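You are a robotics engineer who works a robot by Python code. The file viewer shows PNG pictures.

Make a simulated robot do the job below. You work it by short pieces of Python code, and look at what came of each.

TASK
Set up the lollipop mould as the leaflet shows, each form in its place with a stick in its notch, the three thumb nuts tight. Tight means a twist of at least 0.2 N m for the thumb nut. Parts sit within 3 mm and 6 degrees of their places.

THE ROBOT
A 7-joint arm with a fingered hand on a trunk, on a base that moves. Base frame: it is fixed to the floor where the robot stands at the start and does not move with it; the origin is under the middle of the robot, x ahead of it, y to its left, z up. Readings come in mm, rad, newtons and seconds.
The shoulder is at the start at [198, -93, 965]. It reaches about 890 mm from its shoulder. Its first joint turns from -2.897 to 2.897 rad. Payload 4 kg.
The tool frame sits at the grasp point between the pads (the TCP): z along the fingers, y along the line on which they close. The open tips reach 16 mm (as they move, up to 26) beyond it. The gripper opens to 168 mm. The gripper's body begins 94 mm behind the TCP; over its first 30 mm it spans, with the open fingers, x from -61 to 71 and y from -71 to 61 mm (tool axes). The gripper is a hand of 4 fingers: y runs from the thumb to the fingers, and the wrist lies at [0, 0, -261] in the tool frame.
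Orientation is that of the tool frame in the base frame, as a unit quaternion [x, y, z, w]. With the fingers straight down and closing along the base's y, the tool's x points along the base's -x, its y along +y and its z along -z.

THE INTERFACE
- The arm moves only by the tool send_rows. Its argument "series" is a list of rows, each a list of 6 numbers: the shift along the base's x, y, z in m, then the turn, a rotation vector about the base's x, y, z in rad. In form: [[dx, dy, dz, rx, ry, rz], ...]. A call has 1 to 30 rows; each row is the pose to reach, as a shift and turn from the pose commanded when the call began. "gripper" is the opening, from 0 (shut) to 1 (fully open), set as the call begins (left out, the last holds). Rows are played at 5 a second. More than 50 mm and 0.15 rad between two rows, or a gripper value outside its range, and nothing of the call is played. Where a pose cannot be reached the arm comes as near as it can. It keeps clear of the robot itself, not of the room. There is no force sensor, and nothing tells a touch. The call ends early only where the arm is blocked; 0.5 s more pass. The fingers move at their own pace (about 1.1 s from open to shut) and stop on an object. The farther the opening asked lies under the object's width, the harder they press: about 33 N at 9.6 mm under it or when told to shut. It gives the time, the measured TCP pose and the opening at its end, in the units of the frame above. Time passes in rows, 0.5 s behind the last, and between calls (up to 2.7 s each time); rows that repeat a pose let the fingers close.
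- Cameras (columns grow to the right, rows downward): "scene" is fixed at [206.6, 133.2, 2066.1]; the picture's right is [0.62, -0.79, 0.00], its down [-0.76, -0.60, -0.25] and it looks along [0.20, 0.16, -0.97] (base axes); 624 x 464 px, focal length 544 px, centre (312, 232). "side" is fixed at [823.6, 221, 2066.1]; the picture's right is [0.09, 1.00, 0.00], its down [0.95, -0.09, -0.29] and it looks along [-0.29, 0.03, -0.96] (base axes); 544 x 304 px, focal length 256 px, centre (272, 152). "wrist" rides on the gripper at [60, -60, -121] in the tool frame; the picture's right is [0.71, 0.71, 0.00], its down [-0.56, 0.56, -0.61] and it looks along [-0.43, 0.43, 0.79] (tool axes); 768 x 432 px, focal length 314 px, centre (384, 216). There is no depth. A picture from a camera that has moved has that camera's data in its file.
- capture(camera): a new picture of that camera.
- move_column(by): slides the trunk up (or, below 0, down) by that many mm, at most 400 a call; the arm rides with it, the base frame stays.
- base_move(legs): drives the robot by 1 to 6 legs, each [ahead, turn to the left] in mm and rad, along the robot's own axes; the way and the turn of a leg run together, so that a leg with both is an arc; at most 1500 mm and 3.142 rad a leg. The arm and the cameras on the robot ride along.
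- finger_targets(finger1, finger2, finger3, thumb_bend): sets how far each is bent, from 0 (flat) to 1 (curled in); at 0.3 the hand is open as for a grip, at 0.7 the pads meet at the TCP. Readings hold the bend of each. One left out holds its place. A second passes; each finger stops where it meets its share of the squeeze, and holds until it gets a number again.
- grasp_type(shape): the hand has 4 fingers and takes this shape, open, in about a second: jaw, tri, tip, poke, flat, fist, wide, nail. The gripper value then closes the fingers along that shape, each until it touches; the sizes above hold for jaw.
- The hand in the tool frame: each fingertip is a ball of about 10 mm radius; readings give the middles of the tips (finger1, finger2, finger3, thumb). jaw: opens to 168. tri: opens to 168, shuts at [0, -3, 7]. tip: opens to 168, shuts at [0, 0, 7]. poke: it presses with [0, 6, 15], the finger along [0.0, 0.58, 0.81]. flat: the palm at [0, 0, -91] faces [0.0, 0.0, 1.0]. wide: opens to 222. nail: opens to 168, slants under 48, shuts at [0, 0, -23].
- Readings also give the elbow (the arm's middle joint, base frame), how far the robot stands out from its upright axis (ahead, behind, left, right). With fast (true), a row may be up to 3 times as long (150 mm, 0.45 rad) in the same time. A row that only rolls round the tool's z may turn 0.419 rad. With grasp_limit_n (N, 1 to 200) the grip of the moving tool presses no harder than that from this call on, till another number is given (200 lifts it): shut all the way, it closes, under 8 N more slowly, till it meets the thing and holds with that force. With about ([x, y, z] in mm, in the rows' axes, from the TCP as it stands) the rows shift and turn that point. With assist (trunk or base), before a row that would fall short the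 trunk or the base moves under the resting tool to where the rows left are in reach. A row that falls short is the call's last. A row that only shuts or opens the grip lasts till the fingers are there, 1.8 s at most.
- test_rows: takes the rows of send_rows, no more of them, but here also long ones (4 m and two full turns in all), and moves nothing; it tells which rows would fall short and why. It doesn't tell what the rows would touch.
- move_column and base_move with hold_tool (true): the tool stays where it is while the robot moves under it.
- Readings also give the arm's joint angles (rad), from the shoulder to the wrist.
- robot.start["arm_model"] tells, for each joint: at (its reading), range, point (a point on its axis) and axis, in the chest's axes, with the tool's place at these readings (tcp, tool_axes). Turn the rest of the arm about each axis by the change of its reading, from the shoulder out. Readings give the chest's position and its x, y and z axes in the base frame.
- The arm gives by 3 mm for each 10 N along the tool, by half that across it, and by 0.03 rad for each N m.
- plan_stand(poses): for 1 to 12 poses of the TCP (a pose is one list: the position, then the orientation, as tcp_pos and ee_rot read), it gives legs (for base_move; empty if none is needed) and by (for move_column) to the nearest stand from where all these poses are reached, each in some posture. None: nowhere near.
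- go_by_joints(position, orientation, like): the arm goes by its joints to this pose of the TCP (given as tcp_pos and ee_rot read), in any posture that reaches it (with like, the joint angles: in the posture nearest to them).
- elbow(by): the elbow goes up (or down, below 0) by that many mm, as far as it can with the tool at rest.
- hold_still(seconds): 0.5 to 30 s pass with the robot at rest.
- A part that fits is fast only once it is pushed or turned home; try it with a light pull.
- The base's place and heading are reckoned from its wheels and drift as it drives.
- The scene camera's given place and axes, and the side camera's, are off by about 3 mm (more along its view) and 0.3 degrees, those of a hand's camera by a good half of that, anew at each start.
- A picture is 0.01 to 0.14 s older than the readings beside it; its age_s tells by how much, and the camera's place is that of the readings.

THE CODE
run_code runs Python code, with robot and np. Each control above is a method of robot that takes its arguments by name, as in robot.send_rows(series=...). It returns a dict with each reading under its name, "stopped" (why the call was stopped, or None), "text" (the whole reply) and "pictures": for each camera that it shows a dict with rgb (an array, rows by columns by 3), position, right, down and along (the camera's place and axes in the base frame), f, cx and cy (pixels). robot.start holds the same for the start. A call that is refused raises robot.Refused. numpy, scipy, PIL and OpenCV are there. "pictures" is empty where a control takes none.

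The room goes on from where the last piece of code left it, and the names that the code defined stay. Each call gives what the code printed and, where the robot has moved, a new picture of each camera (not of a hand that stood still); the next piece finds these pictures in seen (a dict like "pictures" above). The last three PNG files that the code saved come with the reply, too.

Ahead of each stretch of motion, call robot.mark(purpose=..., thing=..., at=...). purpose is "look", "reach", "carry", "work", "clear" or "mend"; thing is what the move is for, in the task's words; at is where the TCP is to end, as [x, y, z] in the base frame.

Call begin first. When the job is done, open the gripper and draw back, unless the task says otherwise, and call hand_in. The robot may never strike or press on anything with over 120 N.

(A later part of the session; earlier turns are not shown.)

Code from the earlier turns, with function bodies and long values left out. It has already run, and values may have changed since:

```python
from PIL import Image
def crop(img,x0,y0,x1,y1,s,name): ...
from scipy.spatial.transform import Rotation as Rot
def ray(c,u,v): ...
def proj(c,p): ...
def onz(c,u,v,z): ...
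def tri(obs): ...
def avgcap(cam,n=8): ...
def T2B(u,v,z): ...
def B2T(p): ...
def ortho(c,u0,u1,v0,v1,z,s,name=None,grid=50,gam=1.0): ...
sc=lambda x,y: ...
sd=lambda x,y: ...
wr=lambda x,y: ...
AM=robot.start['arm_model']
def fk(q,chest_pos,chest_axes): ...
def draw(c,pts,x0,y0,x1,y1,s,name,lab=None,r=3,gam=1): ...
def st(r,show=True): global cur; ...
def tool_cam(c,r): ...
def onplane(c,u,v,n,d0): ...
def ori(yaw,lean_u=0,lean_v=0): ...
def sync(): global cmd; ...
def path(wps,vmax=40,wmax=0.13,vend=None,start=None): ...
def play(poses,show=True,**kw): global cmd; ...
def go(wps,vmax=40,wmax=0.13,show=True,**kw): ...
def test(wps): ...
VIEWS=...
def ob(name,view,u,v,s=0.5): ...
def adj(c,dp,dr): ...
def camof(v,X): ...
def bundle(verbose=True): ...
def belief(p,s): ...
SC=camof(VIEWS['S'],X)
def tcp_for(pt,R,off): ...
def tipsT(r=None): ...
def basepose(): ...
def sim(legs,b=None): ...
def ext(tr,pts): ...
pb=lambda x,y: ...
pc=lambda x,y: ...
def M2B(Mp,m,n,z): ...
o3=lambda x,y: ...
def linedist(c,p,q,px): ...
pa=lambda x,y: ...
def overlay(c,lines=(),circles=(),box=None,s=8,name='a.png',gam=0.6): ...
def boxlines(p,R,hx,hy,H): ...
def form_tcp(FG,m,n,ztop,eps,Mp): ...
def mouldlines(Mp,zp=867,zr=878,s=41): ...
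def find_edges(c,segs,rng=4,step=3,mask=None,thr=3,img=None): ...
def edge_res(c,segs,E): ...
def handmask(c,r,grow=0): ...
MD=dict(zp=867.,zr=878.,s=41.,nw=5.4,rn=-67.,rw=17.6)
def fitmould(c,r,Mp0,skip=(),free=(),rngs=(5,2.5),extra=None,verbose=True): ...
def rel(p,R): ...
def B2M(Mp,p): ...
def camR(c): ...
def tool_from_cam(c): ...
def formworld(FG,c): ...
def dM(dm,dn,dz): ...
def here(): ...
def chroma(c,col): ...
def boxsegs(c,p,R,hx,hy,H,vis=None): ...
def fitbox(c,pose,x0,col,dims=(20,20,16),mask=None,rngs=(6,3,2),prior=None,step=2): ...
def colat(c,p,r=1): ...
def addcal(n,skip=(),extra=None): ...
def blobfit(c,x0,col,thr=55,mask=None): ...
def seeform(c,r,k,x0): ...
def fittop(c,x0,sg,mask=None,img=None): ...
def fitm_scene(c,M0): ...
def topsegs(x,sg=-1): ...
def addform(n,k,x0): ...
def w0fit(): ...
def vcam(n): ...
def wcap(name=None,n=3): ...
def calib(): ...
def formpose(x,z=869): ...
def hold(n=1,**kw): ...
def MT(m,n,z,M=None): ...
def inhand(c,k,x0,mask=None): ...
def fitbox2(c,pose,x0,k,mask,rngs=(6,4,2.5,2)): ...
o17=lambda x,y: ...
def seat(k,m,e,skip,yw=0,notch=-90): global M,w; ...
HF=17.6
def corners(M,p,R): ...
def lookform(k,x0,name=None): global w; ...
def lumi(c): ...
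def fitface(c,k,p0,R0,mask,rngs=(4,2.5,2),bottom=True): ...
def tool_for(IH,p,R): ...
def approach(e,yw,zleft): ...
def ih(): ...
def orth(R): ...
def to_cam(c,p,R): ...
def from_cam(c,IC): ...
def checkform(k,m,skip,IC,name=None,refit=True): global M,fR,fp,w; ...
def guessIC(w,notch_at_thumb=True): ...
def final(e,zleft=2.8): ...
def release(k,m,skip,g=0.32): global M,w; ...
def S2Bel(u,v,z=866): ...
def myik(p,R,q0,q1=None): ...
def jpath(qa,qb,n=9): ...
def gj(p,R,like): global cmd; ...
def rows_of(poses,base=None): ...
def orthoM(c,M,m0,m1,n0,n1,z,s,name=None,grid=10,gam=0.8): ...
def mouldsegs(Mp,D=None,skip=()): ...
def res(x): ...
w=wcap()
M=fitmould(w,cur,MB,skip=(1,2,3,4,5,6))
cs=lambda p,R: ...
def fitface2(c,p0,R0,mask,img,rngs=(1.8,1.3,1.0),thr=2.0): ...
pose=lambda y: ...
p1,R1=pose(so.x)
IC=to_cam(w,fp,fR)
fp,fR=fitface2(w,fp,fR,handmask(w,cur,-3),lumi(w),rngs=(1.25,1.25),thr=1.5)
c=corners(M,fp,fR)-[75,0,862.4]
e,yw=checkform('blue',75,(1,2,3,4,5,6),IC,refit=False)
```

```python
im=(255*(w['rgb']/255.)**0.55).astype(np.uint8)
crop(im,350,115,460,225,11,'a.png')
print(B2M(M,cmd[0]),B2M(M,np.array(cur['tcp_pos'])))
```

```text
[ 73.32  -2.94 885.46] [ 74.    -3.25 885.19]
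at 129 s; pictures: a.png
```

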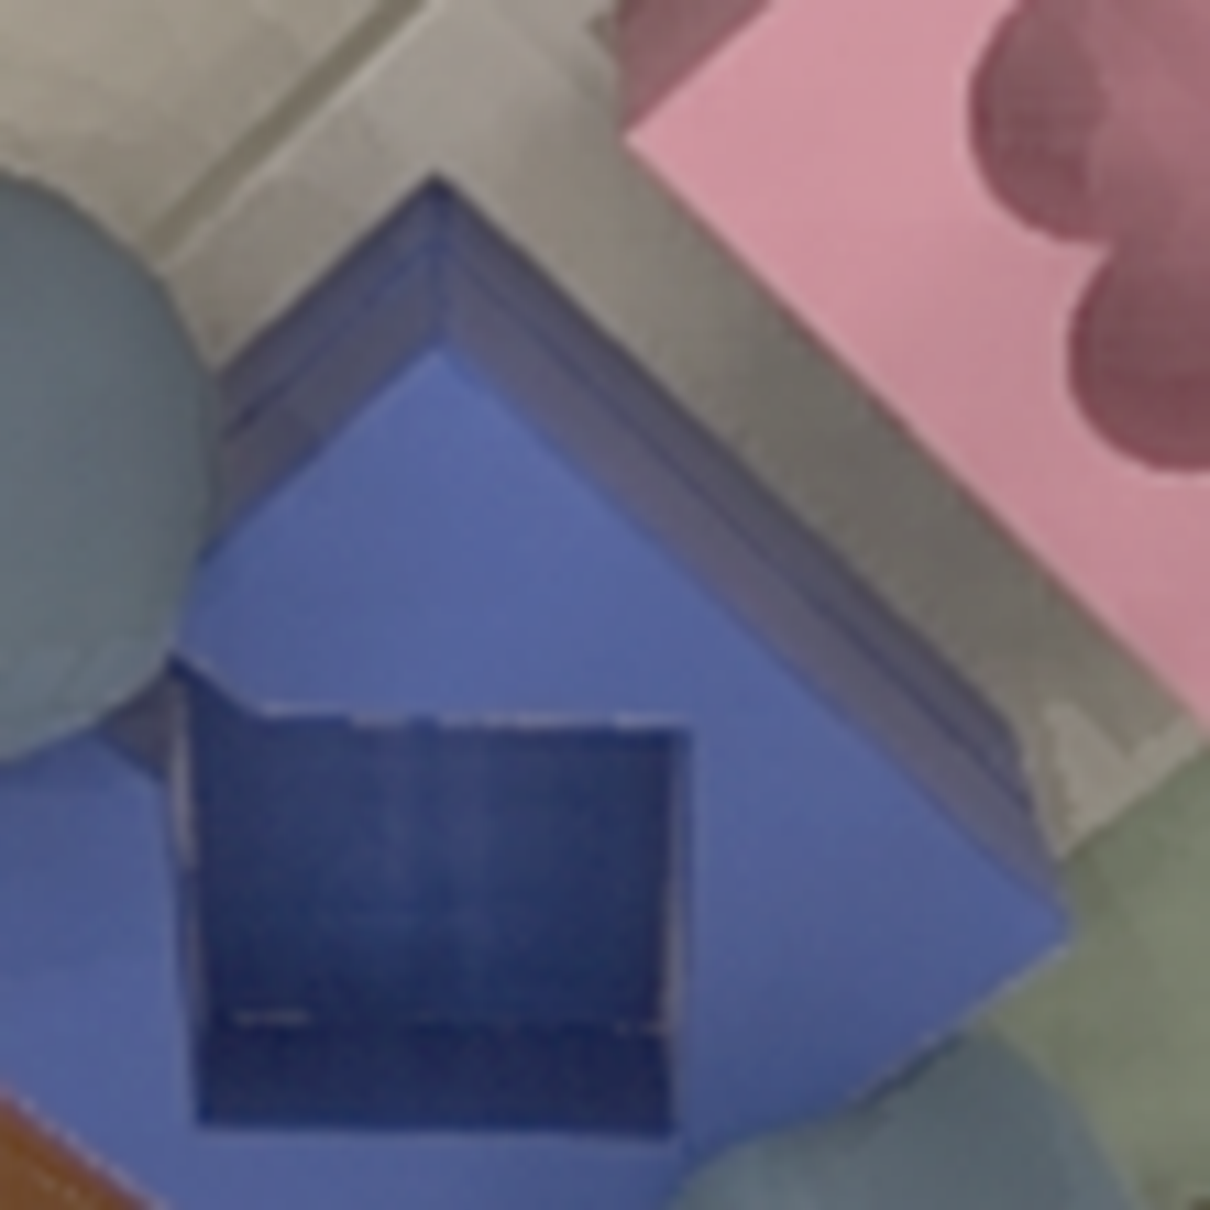

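```python
print(MD)
def bp(px,z): return B2M(M,onz(w,*px,z+M[3])) 
try:
    for nm,p,z in [('blue top near',(440,345),885.6),('blue top far',(1072,925),885.6),('blue bot near',(435,172),868),('blue bot far',(1010,725),868),('pink top',(625,137),880)]:
        print(nm,bp(np.array(p)/11+[350,115],z))
except Exception as ex: print(ex)
orthoM(w,M,15,125,-45,45,868+M[3],12,'a.png')
```

```text
{'zp': 868.0, 'zr': np.float64(877.5233135546496), 's': 41.0, 'nw': np.float64(5.545624143467488), 'rn': np.float64(-66.86200993019092), 'rw': np.float64(17.458132701701597), 'nf': np.float64(-25.903514586249695), 'nb': 26.0, 's0': np.float64(-93.0828112994664), 's1': np.float64(-98.50520439014049), 'zs': np.float64(877.4798928099999), 'zt': np.float64(880.1858451429956), 'pw': np.float64(14.931774335663134), 'p0': np.float64(150.1190259665832), 'p1': np.float64(169.95611501339442)}
blue top near [ 54.02 -20.64 885.6 ]
blue top far [ 53.44  18.42 885.6 ]
blue bot near [ 54.27 -20.3  868.  ]
blue bot far [ 53.98  18.87 868.  ]
pink top [ 44.62 -19.89 880.  ]
at 129 s; pictures: a.png
```

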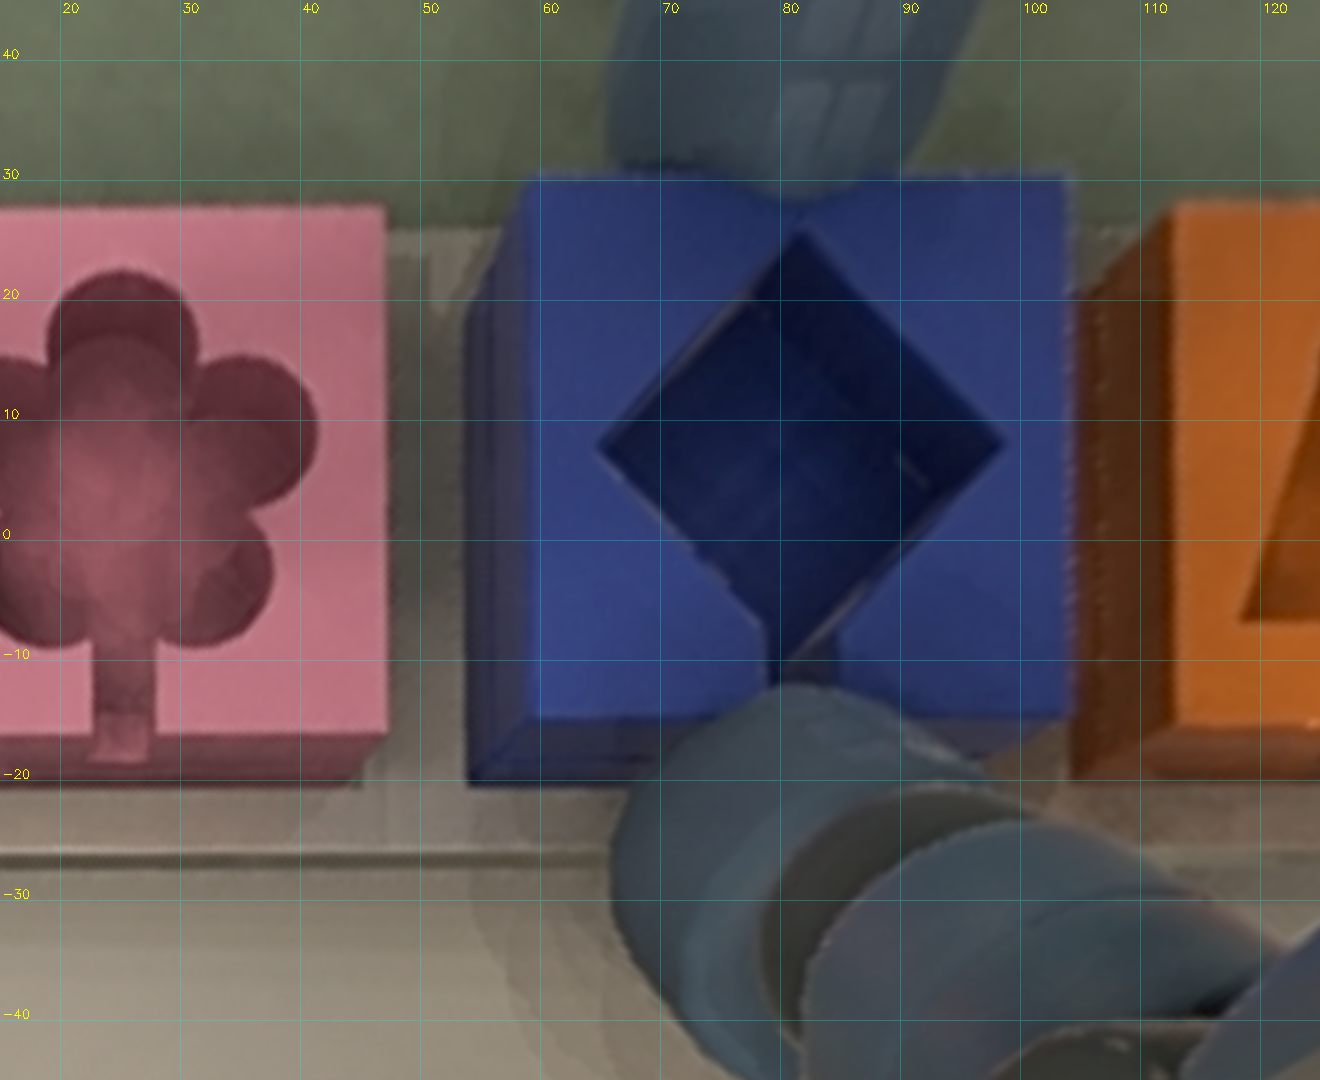

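```python
h=here();R=cmd[1]
robot.mark(purpose='carry',thing='blue form',at=T2B(*(h+dM(1.1,0.4,-0.5))).round().tolist())
play([(T2B(*(h+dM(1.1,0.45,1.3))),R),(T2B(*(h+dM(1.2,0.5,-0.5))),R)])
e,yw=checkform('blue',75,(1,2,3,4,5,6),IC,refit=False)
```

```text
t 130.0 stop None | tcpT [617.61 486.11 886.6 ] z [ 0.  0. -1.] y [0.02 1.   0.  ] gap 114.4
  q [ 0.42  0.21  0.42  1.95  0.    0.77 -0.98] bend [0.04, 0.62, 0.03, 0.61] tips [[125.2, 0.3, -14.5], [-0.6, 28.0, 5.8], [-124.7, -0.6, -13.7], [-0.4, -26.0, 6.5]] trunk [-588.0, 2.0] base [204.5, -23.0, 0.513]
mould [544.4  486.87] deg -1.43 dz 0.71 {} n 295 med 0.13
rigid [0.28 0.13 2.03]
[[-19.71 -19.87   1.77]
 [ 20.28 -19.86   2.54]
 [ 20.27  20.14   2.3 ]
 [-19.72  20.12   1.52]]
error [0.28 0.13 2.03] yaw 0.02
at 130 s; pictures: scene, wrist, side, a.png
```

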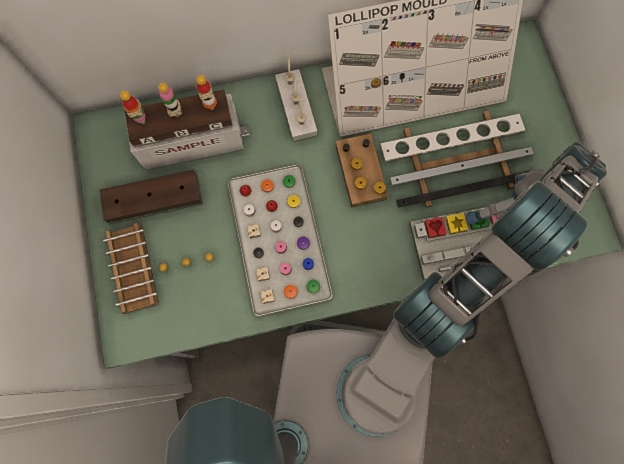

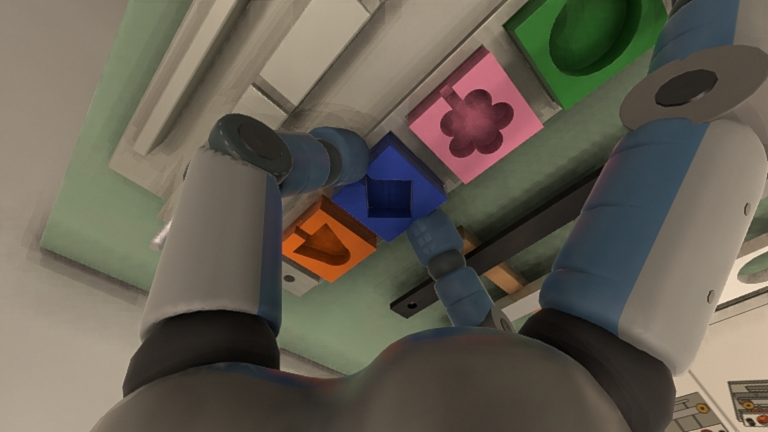

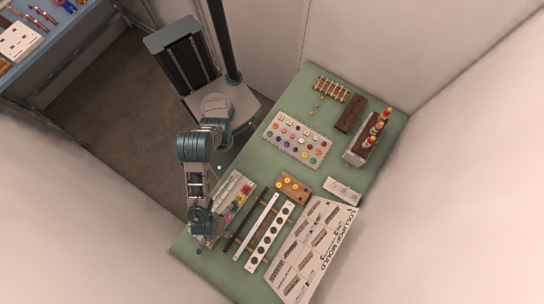

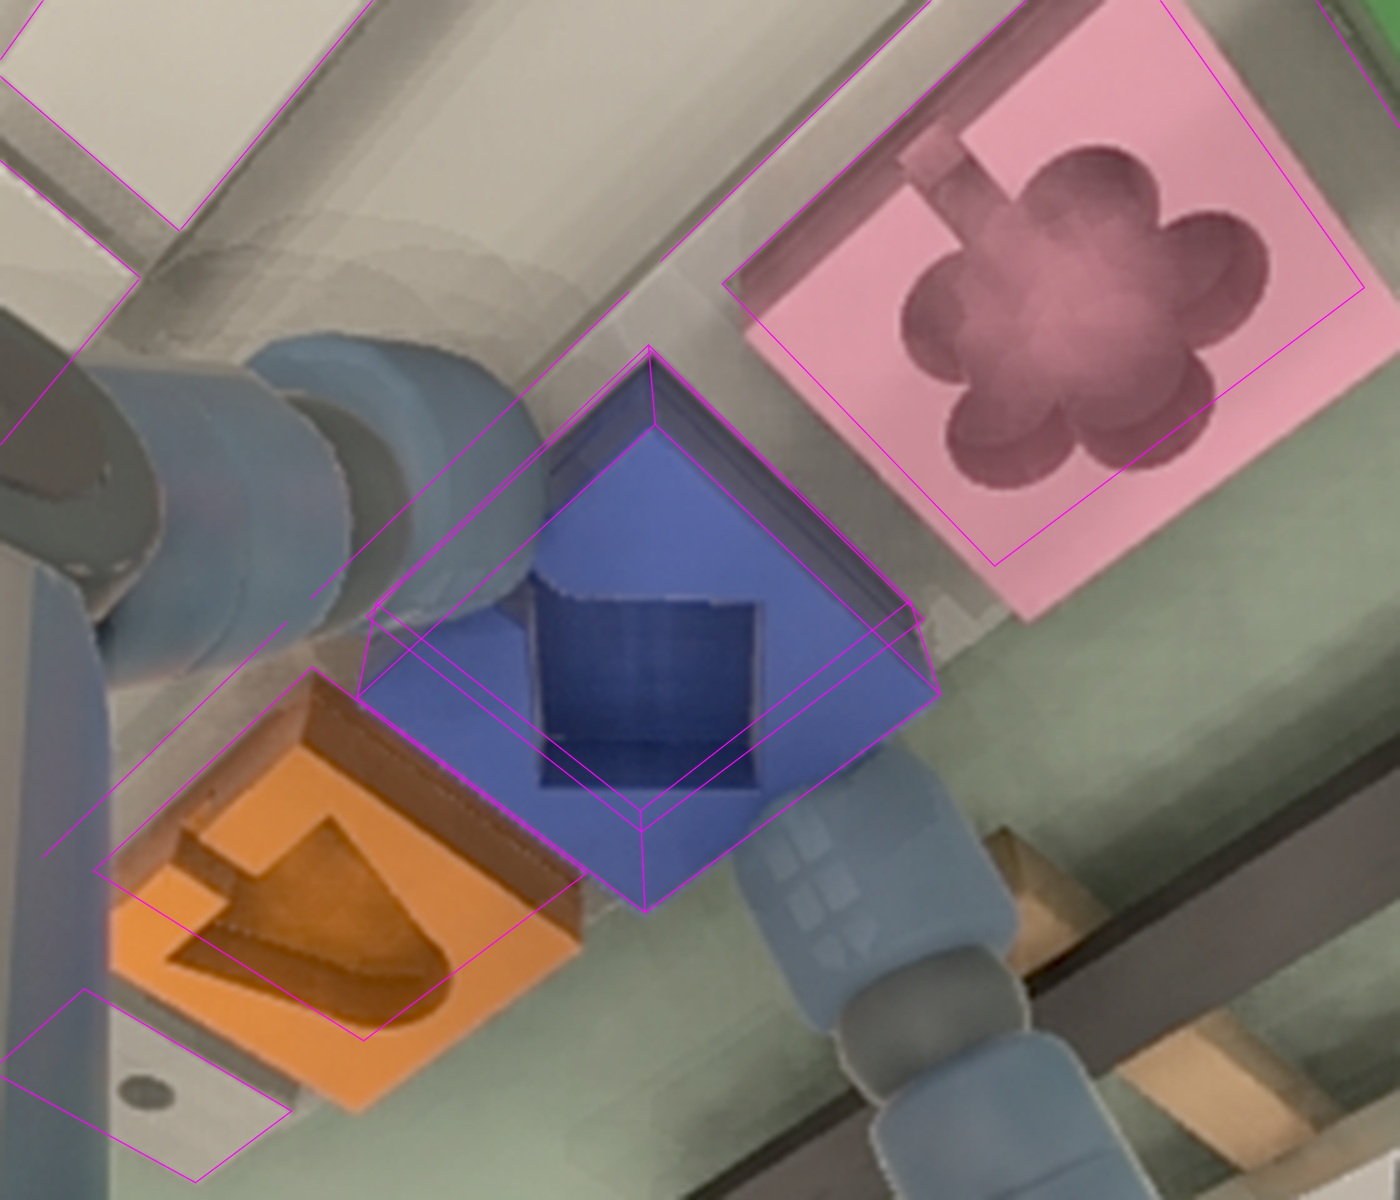

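```python
release('blue',75,(1,2,3,4,5,6))
```

```text
t 131.1 stop None | tcpT [617.61 486.11 886.7 ] z [ 0.  0. -1.] y [0.02 1.   0.  ] gap 56.6
  q [ 0.42  0.21  0.42  1.95  0.    0.76 -0.98] bend [0.04, 0.57, 0.04, 0.57] tips [[125.6, -0.2, -12.9], [-0.1, 35.9, 6.3], [-124.9, -0.1, -12.7], [0.3, -35.7, 5.8]] trunk [-588.0, 2.0] base [204.5, -23.0, 0.513]
mould [544.58 486.79] deg -1.44 dz 1.03 {} n 287 med 0.18
at 131 s; pictures: scene, wrist, side, b.png
```

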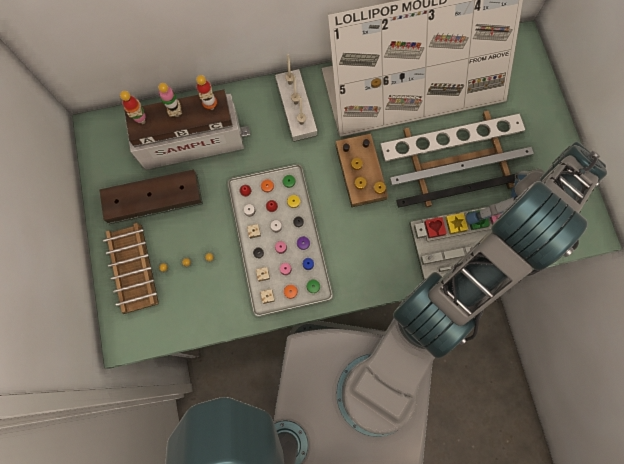

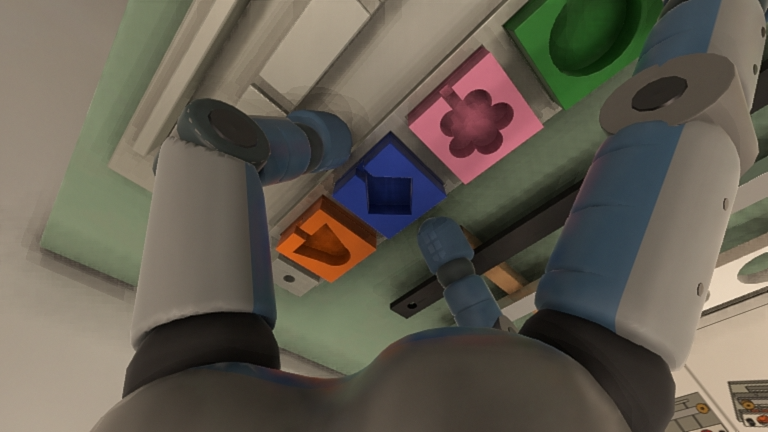

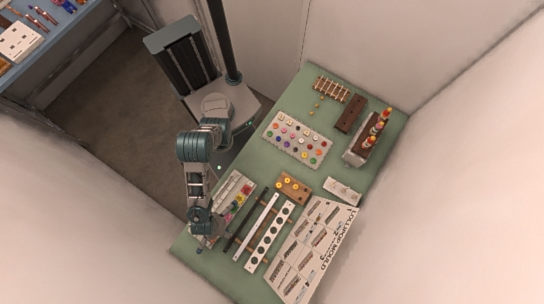

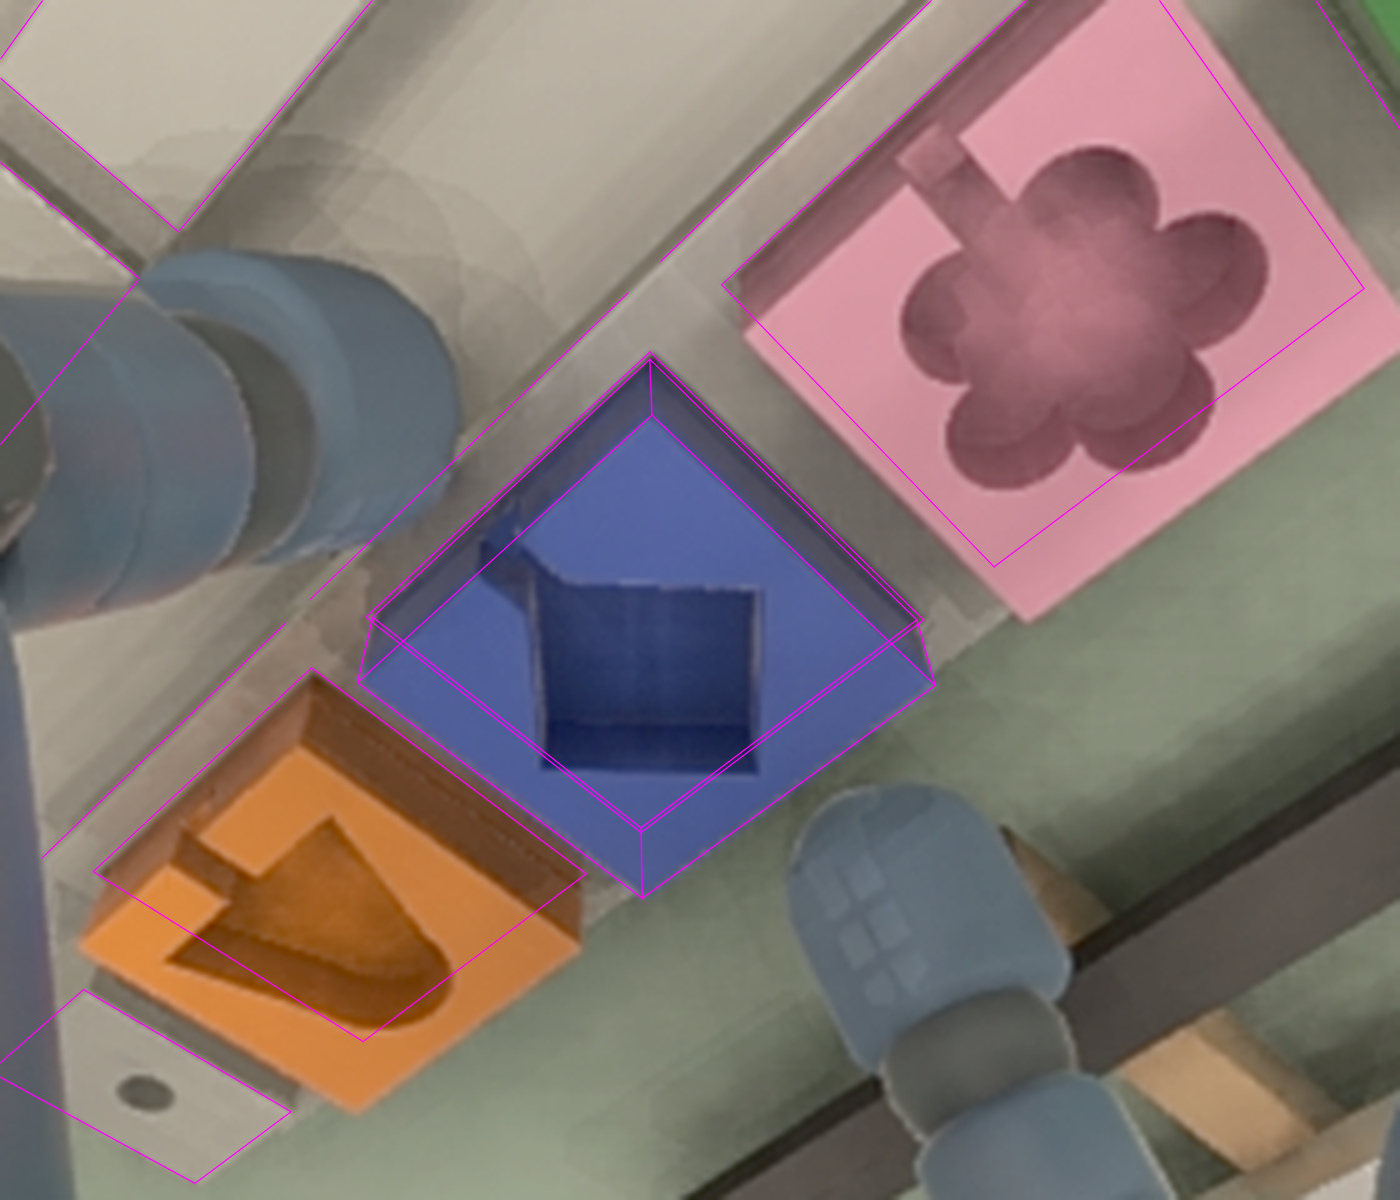

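```python
print([(k,B2T(v['r']['tcp_pos']).round().tolist()) for k,v in VIEWS.items() if 'r' in v])
c=vcam('W30');Image.fromarray((255*(c['rgb']/255.)**0.7).astype(np.uint8)).resize((1536,864),Image.LANCZOS).save('a.png')
ortho(c,-380,-120,420,680,875.5,5,'b.png')
ortho(SC,-380,-120,420,680,875.5,5,'c.png')
```

```text
[('W2', [-298.0, 790.0, 1048.0]), ('W3', [-317.0, 868.0, 901.0]), ('W4', [178.0, 600.0, 1031.0]), ('W5', [537.0, 442.0, 1030.0]), ('W6', [526.0, 479.0, 906.0]), ('W7', [527.0, 479.0, 886.0]), ('W8', [523.0, 480.0, 890.0]), ('W9', [529.0, 480.0, 889.0]), ('W10', [374.0, 500.0, 1010.0]), ('W11', [310.0, 506.0, 906.0]), ('W12', [669.0, 485.0, 898.0]), ('W13', [668.0, 486.0, 885.0]), ('W14', [668.0, 486.0, 886.0]), ('W15', [282.0, 433.0, 905.0]), ('W16', [470.0, 491.0, 902.0]), ('W17', [312.0, 456.0, 918.0]), ('W18', [315.0, 411.0, 906.0]), ('W19', [466.0, 490.0, 900.0]), ('last', [618.0, 486.0, 887.0]), ('W20', [230.0, 530.0, 905.0]), ('W21', [229.0, 534.0, 887.0]), ('W22', [419.0, 480.0, 903.0]), ('W23', [414.0, 479.0, 893.0]), ('W24', [416.0, 478.0, 887.0]), ('W25', [204.0, 463.0, 904.0]), ('W26', [418.0, 489.0, 969.0]), ('W27', [565.0, 487.0, 901.0]), ('W28', [568.0, 487.0, 890.0]), ('W29', [568.0, 487.0, 887.0]), ('W30', [-116.0, 446.0, 950.0]), ('W31', [620.0, 487.0, 901.0])]
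at 131 s; pictures: a.png, b.png, c.png
```

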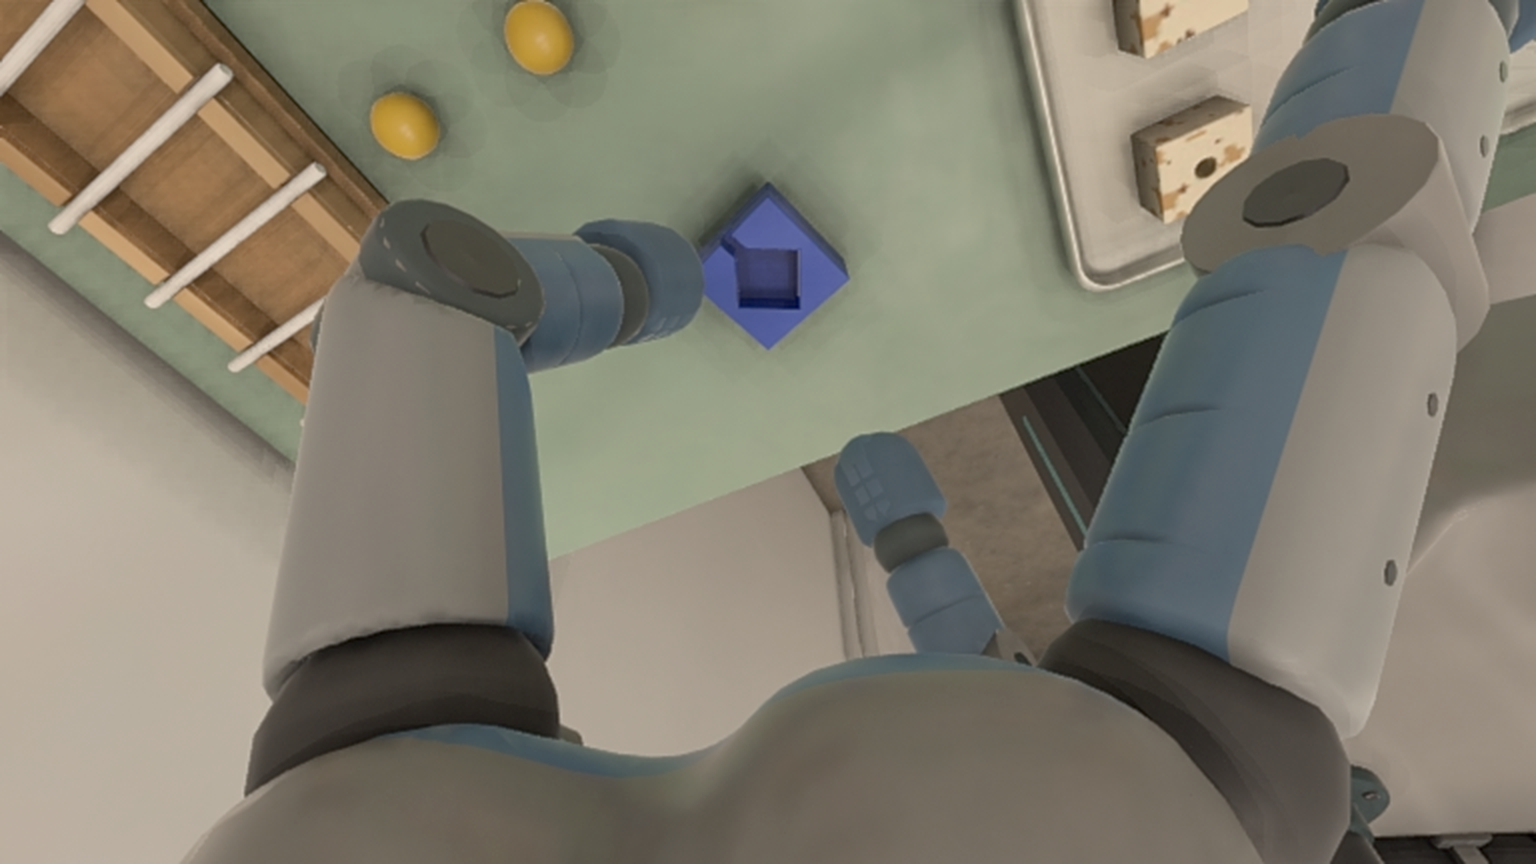

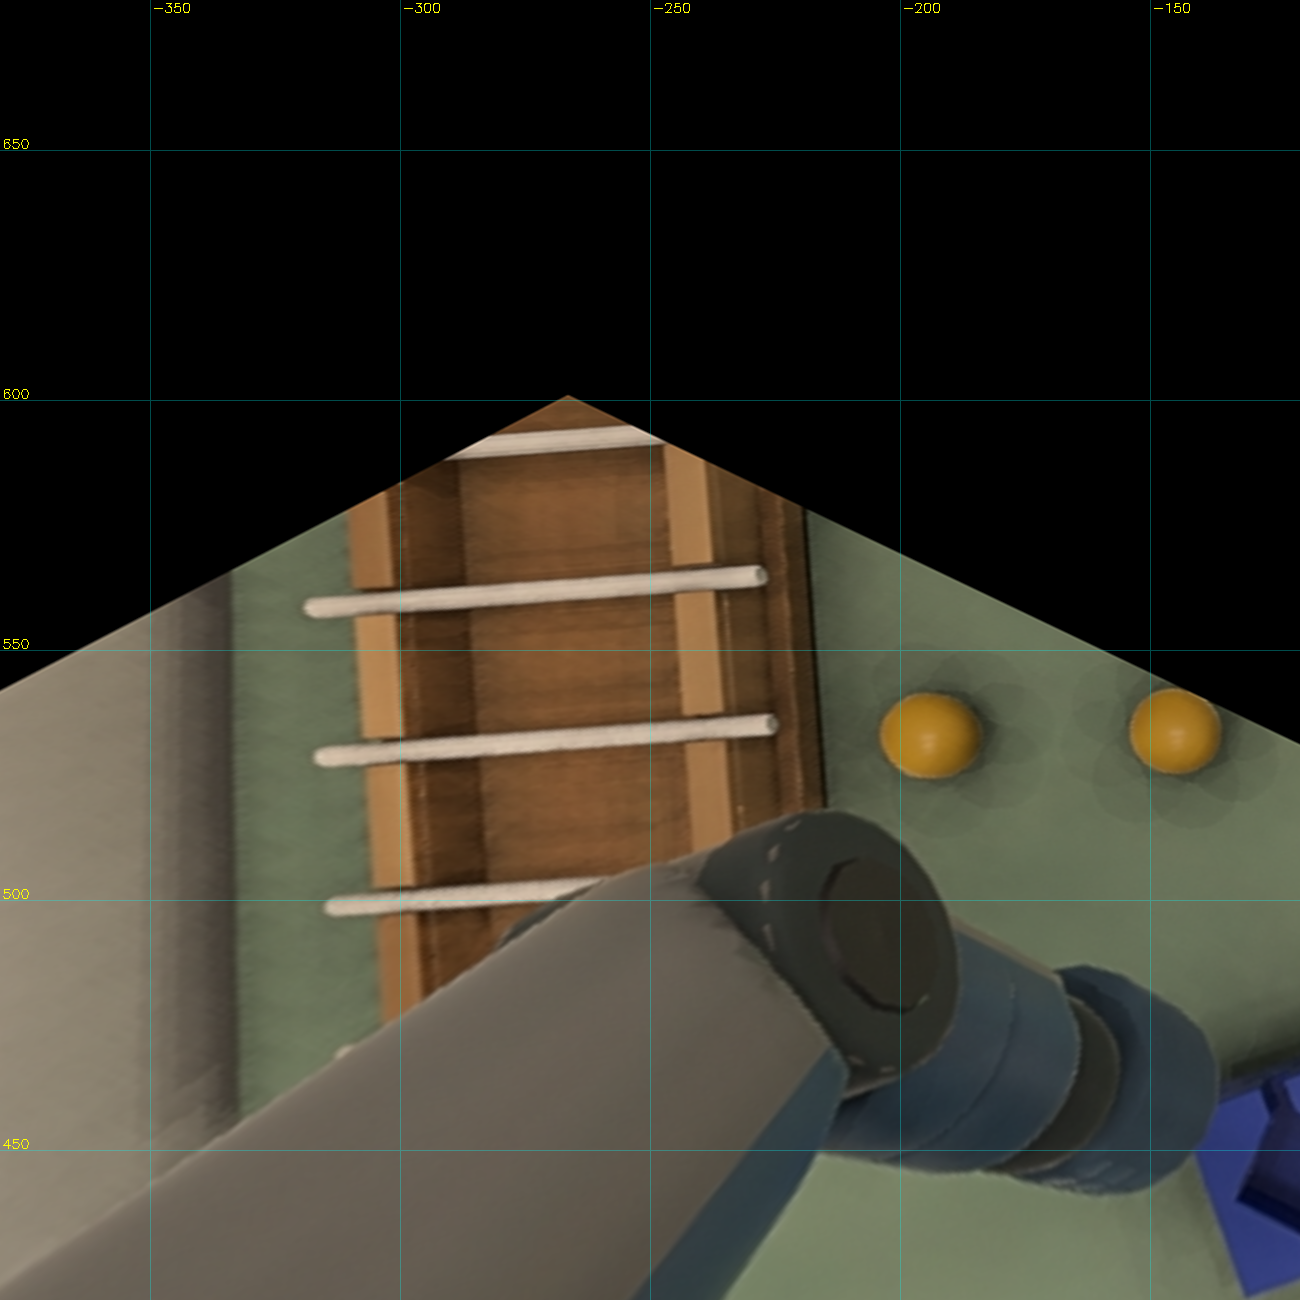

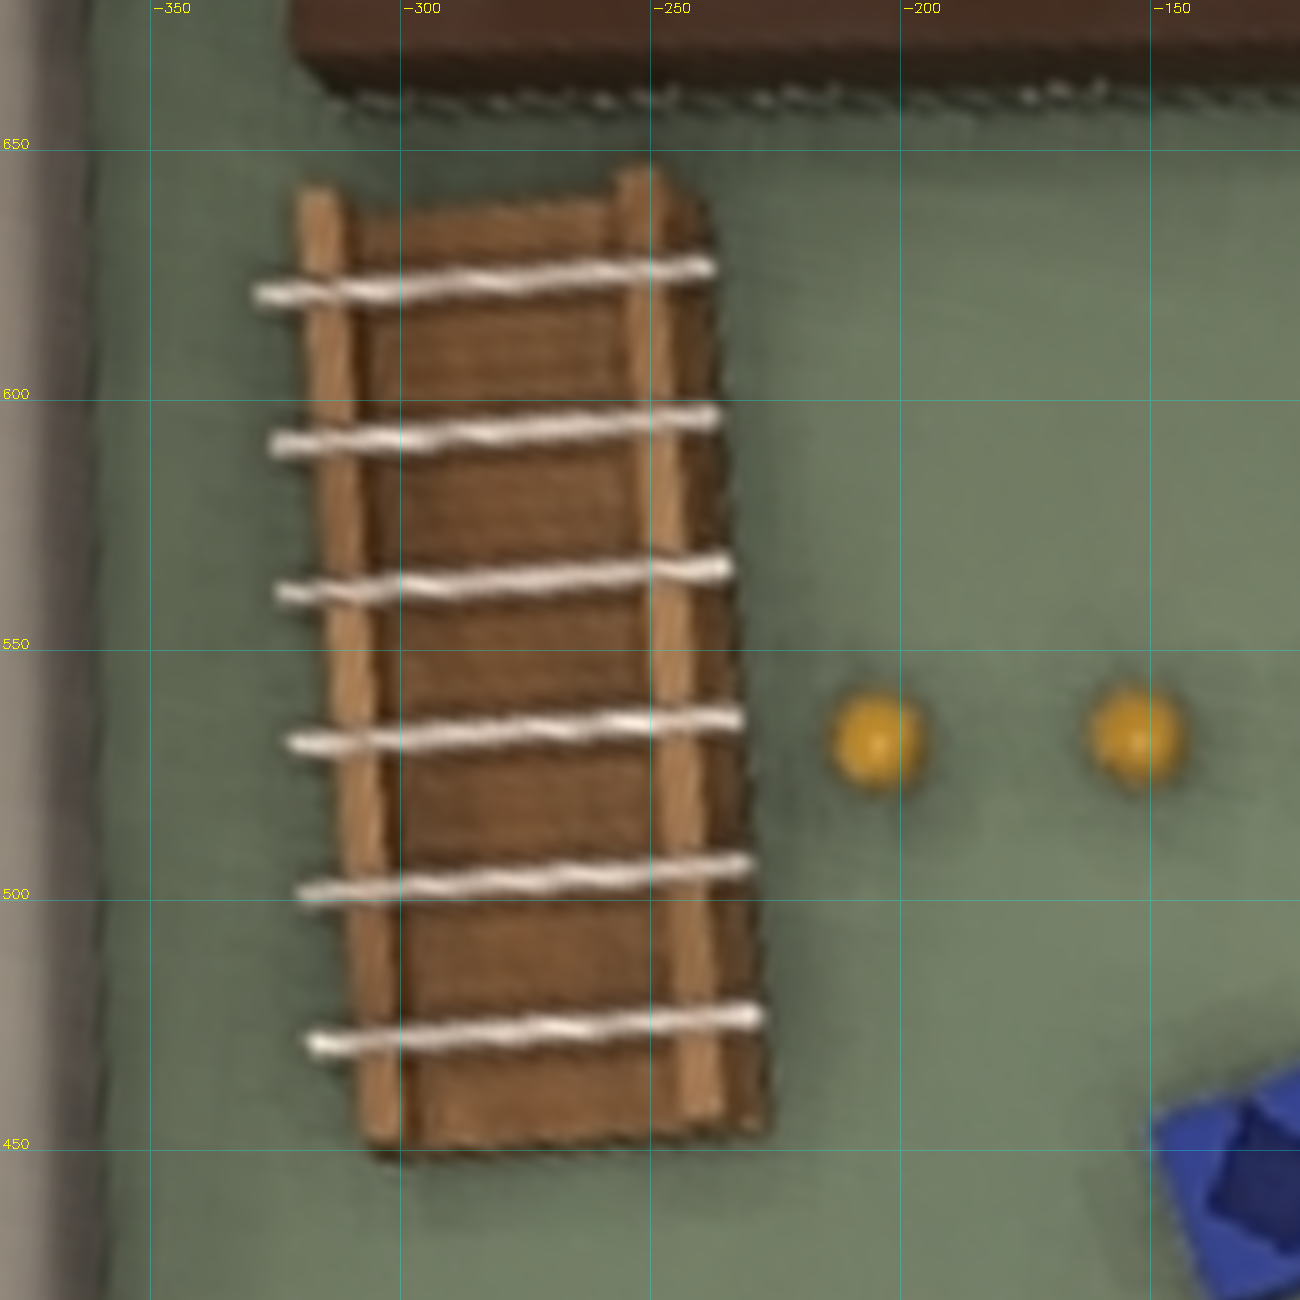

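```python
SA=4.0;SD=np.array([np.cos(np.radians(SA)),np.sin(np.radians(SA)),0]);SN=np.array([-SD[1],SD[0],0])
S3=np.array([-271,531.8,875.5])
def stickc(i): return S3+SN*30*(i-3)
def RS(lean=13): return Rot.from_rotvec(T2B(*SD)*np.radians(lean)).as_matrix()@ori(180+SA)
print(B2T(RS()[:,2]),B2T(RS()[:,0]))
def stickpose(i,back=0,off=5): return tcp_for(stickc(i)-SD*off,RS(),(0,0,6+back))
print(stickpose(1),stickpose(1,30))
h=here()
test([(h+[0,0,45],cmd[1]),((450,555,965),ori(105)),((190,575,965),ori(135)),((-60,535,965),ori(168)),(stickpose(1,62)+[25,5,0],RS(11)),(stickpose(1,30),RS()),(stickpose(1),RS()),(stickpose(1,30),RS()),(stickpose(6,30),RS()),(stickpose(6),RS())])
for i in (1,6):
    q,er=myik(stickpose(i),RS(),np.array([2.0,0.3,0.5,1.8,0,0.8,-0.6]));print(q,er)
    J,A,t,Rt=fk(q,np.array(cur['chest position']),cur['chest axes']);print(np.array([B2T(j) for j in J]).round())
# slant of the last finger link
c=vcam('W30');wt=tool_cam(c,VIEWS['W30']['r'])
for nm,p in [('tip',(885,470)),('ring',(912,545)),('mid',(950,625))]:
    o,d=ray(wt,p[0]/2,p[1]/2);print(nm,o+d*(0-o[0])/d[0])
print(VIEWS['W30']['r']['fingertips'])
```

```text
[-0.02  0.22 -0.97] [ 0.07 -0.97 -0.22]
[-271.71  470.25  881.35] [-271.24  463.52  910.58]
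every row is in reach
fingertips at the last pose, as now bent (base frame): [[106.0, 556.0, 866.0], [150.0, 679.0, 876.0], [248.0, 754.0, 922.0], [209.0, 637.0, 876.0]]
[ 2.65  2.36  1.37  0.32  0.37  1.14 -1.1 ] 64.69527883123413
[[ 193.  171.  944.]
 [ 214.    6. 1024.]
 [ 214.    6. 1104.]
 [   5.  168. 1122.]
 [-164.  299. 1133.]
 [-203.  363. 1125.]
 [-212.  383. 1059.]]
[ 2.86  2.36  1.41  0.27  0.19  0.99 -1.14] 100.4925889838886
[[ 193.  171.  944.]
 [ 178.    6. 1024.]
 [ 178.    6. 1104.]
 [   8.  209. 1110.]
 [-129.  373. 1121.]
 [-166.  438. 1112.]
 [-180.  466. 1050.]]
tip [ 0.   42.67  9.72]
ring [  0.    47.85 -14.87]
mid [  0.    56.91 -34.1 ]
[[123.1, -0.2, -12.6], [0.0, 35.7, 7.2], [-124.1, 0.3, -11.3], [0.1, -35.9, 7.8]]
at 131 s; pictures: scene, wrist, side
```

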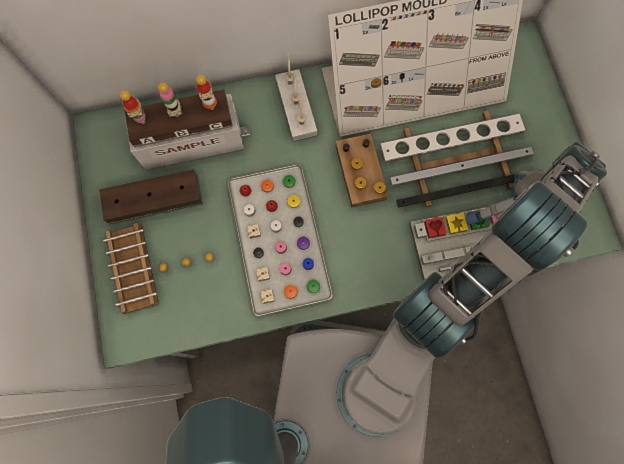

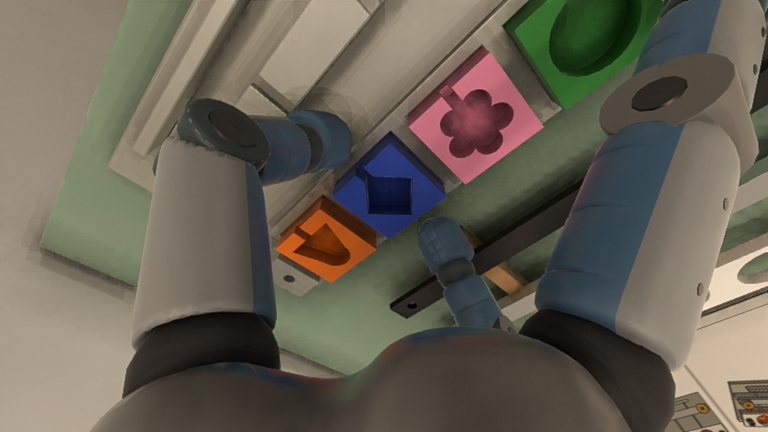

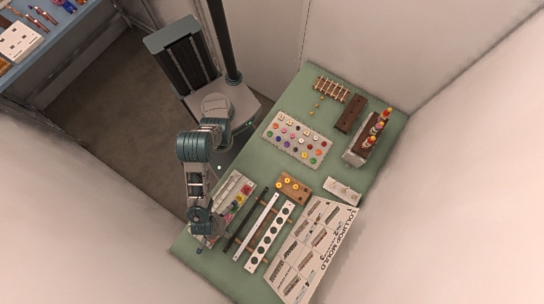

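```python
q30=np.array(VIEWS['W30']['r']['joint angles']);print(q30,VIEWS['W30']['r']['elbow'] if 'elbow' in VIEWS['W30']['r'] else cur.keys())
print(np.array(AM['range']))
for i in (1,6):
  for q1 in (q30[0]-0.3,q30[0],q30[0]+0.2):
    q,er=myik(stickpose(i),RS(),q30,q1);print(i,q,er)
    J,A,t,Rt=fk(q,np.array(cur['chest position']),cur['chest axes']);print(np.array([B2T(j) for j in J]).round().tolist())
```

```text
[-0.72 -0.78 -0.01  2.27  0.01  0.87 -2.35] [301.1, 194.7, 1364.0]
[[-2.86  2.86]
 [-2.36  2.36]
 [-1.47  2.06]
 [ 0.03  2.57]
 [-1.47  1.47]
 [-2.01  2.01]
 [-3.    3.  ]]
1 [-1.02 -0.68  0.49  1.9   0.28  0.66 -0.49] 1.1368683772161603e-13
[[193.0, 171.0, 944.0], [92.0, 303.0, 1024.0], [92.0, 303.0, 1104.0], [-59.0, 340.0, 1318.0], [-225.0, 380.0, 1188.0], [-268.0, 412.0, 1135.0], [-269.0, 427.0, 1067.0]]
1 [-0.72 -1.06  0.6   1.71  0.31  0.76 -0.44] 1.1368683772161603e-13
[[193.0, 171.0, 944.0], [136.0, 327.0, 1024.0], [136.0, 327.0, 1104.0], [-41.0, 354.0, 1300.0], [-219.0, 381.0, 1184.0], [-268.0, 412.0, 1135.0], [-269.0, 427.0, 1067.0]]
1 [-0.52 -1.3   0.7   1.53  0.34  0.83 -0.45] 1.1435297153639112e-12
[[193.0, 171.0, 944.0], [168.0, 335.0, 1024.0], [168.0, 335.0, 1104.0], [-28.0, 358.0, 1281.0], [-215.0, 381.0, 1179.0], [-268.0, 412.0, 1135.0], [-269.0, 427.0, 1067.0]]
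6 [-1.02 -0.35  0.73  1.48  0.26  0.78 -0.83] 2.6147972675971687e-12
[[193.0, 171.0, 944.0], [92.0, 303.0, 1024.0], [92.0, 303.0, 1104.0], [-78.0, 411.0, 1276.0], [-239.0, 514.0, 1179.0], [-278.0, 561.0, 1135.0], [-279.0, 577.0, 1067.0]]
6 [-0.72 -0.75  0.82  1.31  0.3   0.87 -0.78] 3.410605131648481e-13
[[193.0, 171.0, 944.0], [136.0, 327.0, 1024.0], [136.0, 327.0, 1104.0], [-58.0, 425.0, 1256.0], [-234.0, 514.0, 1174.0], [-278.0, 561.0, 1135.0], [-279.0, 577.0, 1067.0]]
6 [-0.52 -1.    0.93  1.11  0.35  0.96 -0.79] 5.684341886080801e-13
[[193.0, 171.0, 944.0], [168.0, 335.0, 1024.0], [168.0, 335.0, 1104.0], [-44.0, 429.0, 1232.0], [-231.0, 512.0, 1167.0], [-278.0, 561.0, 1135.0], [-279.0, 577.0, 1067.0]]
at 131 s; pictures: none, as the robot has not moved
```

```python
def ft(show=True,**kw):
    r=robot.finger_targets(**kw);st(r,show);return r
h=here()
go([(h+[0,0,20],cmd[1]),(h+[-18,8,50],ori(91))],vmax=25)
robot.mark(purpose='reach',thing='stick',at=T2B(*stickpose(1)).round().tolist())
ft(finger1=0.675,finger3=0.675,finger2=1.0,thumb_bend=0.0)
go([((450,555,965),ori(105)),((190,575,965),ori(135)),((-60,535,965),ori(166)),(stickpose(1,75)+[70,18,0],RS(9)),(stickpose(1,48)+[8,0,0],RS())],vmax=46)
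w=wcap('W32')
```

```text
t 132.5 stop None | tcpT [600.27 492.12 935.8 ] z [ 0.  0. -1.] y [-0.02  1.    0.  ] gap 56.6
  q [ 0.4   0.2   0.28  1.96  0.    0.9  -0.98] bend [0.04, 0.57, 0.04, 0.57] tips [[124.3, -0.5, -13.1], [-0.1, 35.9, 6.3], [-124.4, 0.1, -12.8], [0.3, -35.7, 5.8]] trunk [-588.0, 2.0] base [204.5, -23.0, 0.513]
t 133.8 stop None | tcpT [600.49 492.17 935.6 ] z [ 0.  0. -1.] y [-0.02  1.    0.  ] gap 129.8
  q [ 0.4   0.2   0.28  1.96  0.    0.9  -0.98] bend [0.39, 0.82, 0.4, 0.06] tips [[73.9, 0.0, 14.2], [0.7, -7.9, -17.4], [-72.2, 0.3, 13.4], [0.0, -122.2, -11.2]] trunk [-588.0, 2.0] base [204.5, -23.0, 0.513]
t 138.7 stop None | tcpT [-263.69  460.7   929.6 ] z [-0.02  0.22 -0.97] y [-1.   -0.07  0.  ] gap 113.0
  q [-1.17 -0.5   0.31  1.98  0.29  0.76 -0.56] bend [0.67, 1.0, 0.67, 0.04] tips [[15.7, 0.0, 7.3], [-0.1, -22.9, -52.2], [-16.2, 0.6, 7.0], [0.1, -124.4, -13.6]] trunk [-588.0, 2.0] base [204.5, -23.0, 0.513]
at 139 s; pictures: scene, wrist, side
```

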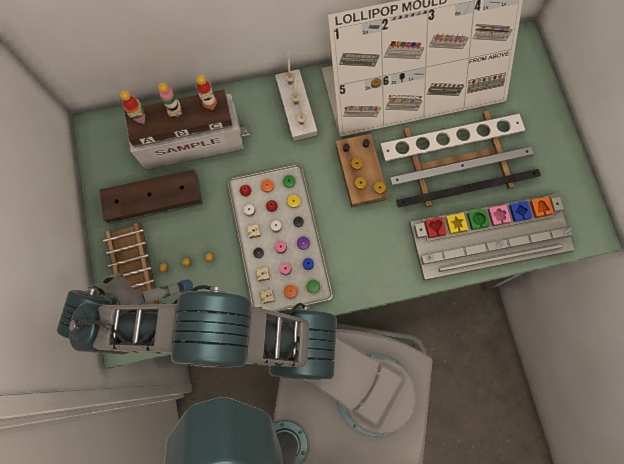

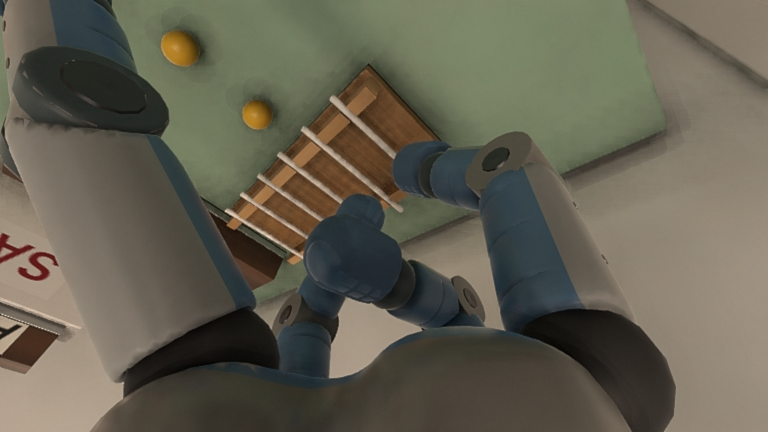

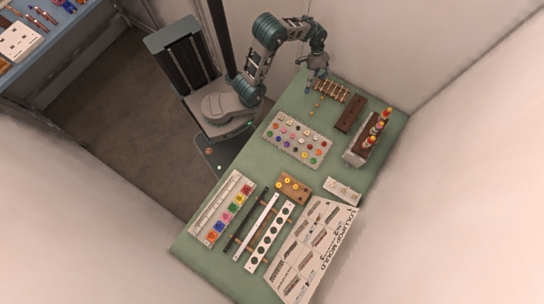

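```python
overlay(w,[[T2B(*(stickc(i)-SD*45)),T2B(*(stickc(i)+SD*45))] for i in range(1,7)],[],(200,50,480,290),5,'a.png',gam=0.7)
ortho(w,-340,-200,440,650,875.5,6,'b.png',grid=10,gam=0.7)
```

```text
at 139 s; pictures: a.png, b.png
```

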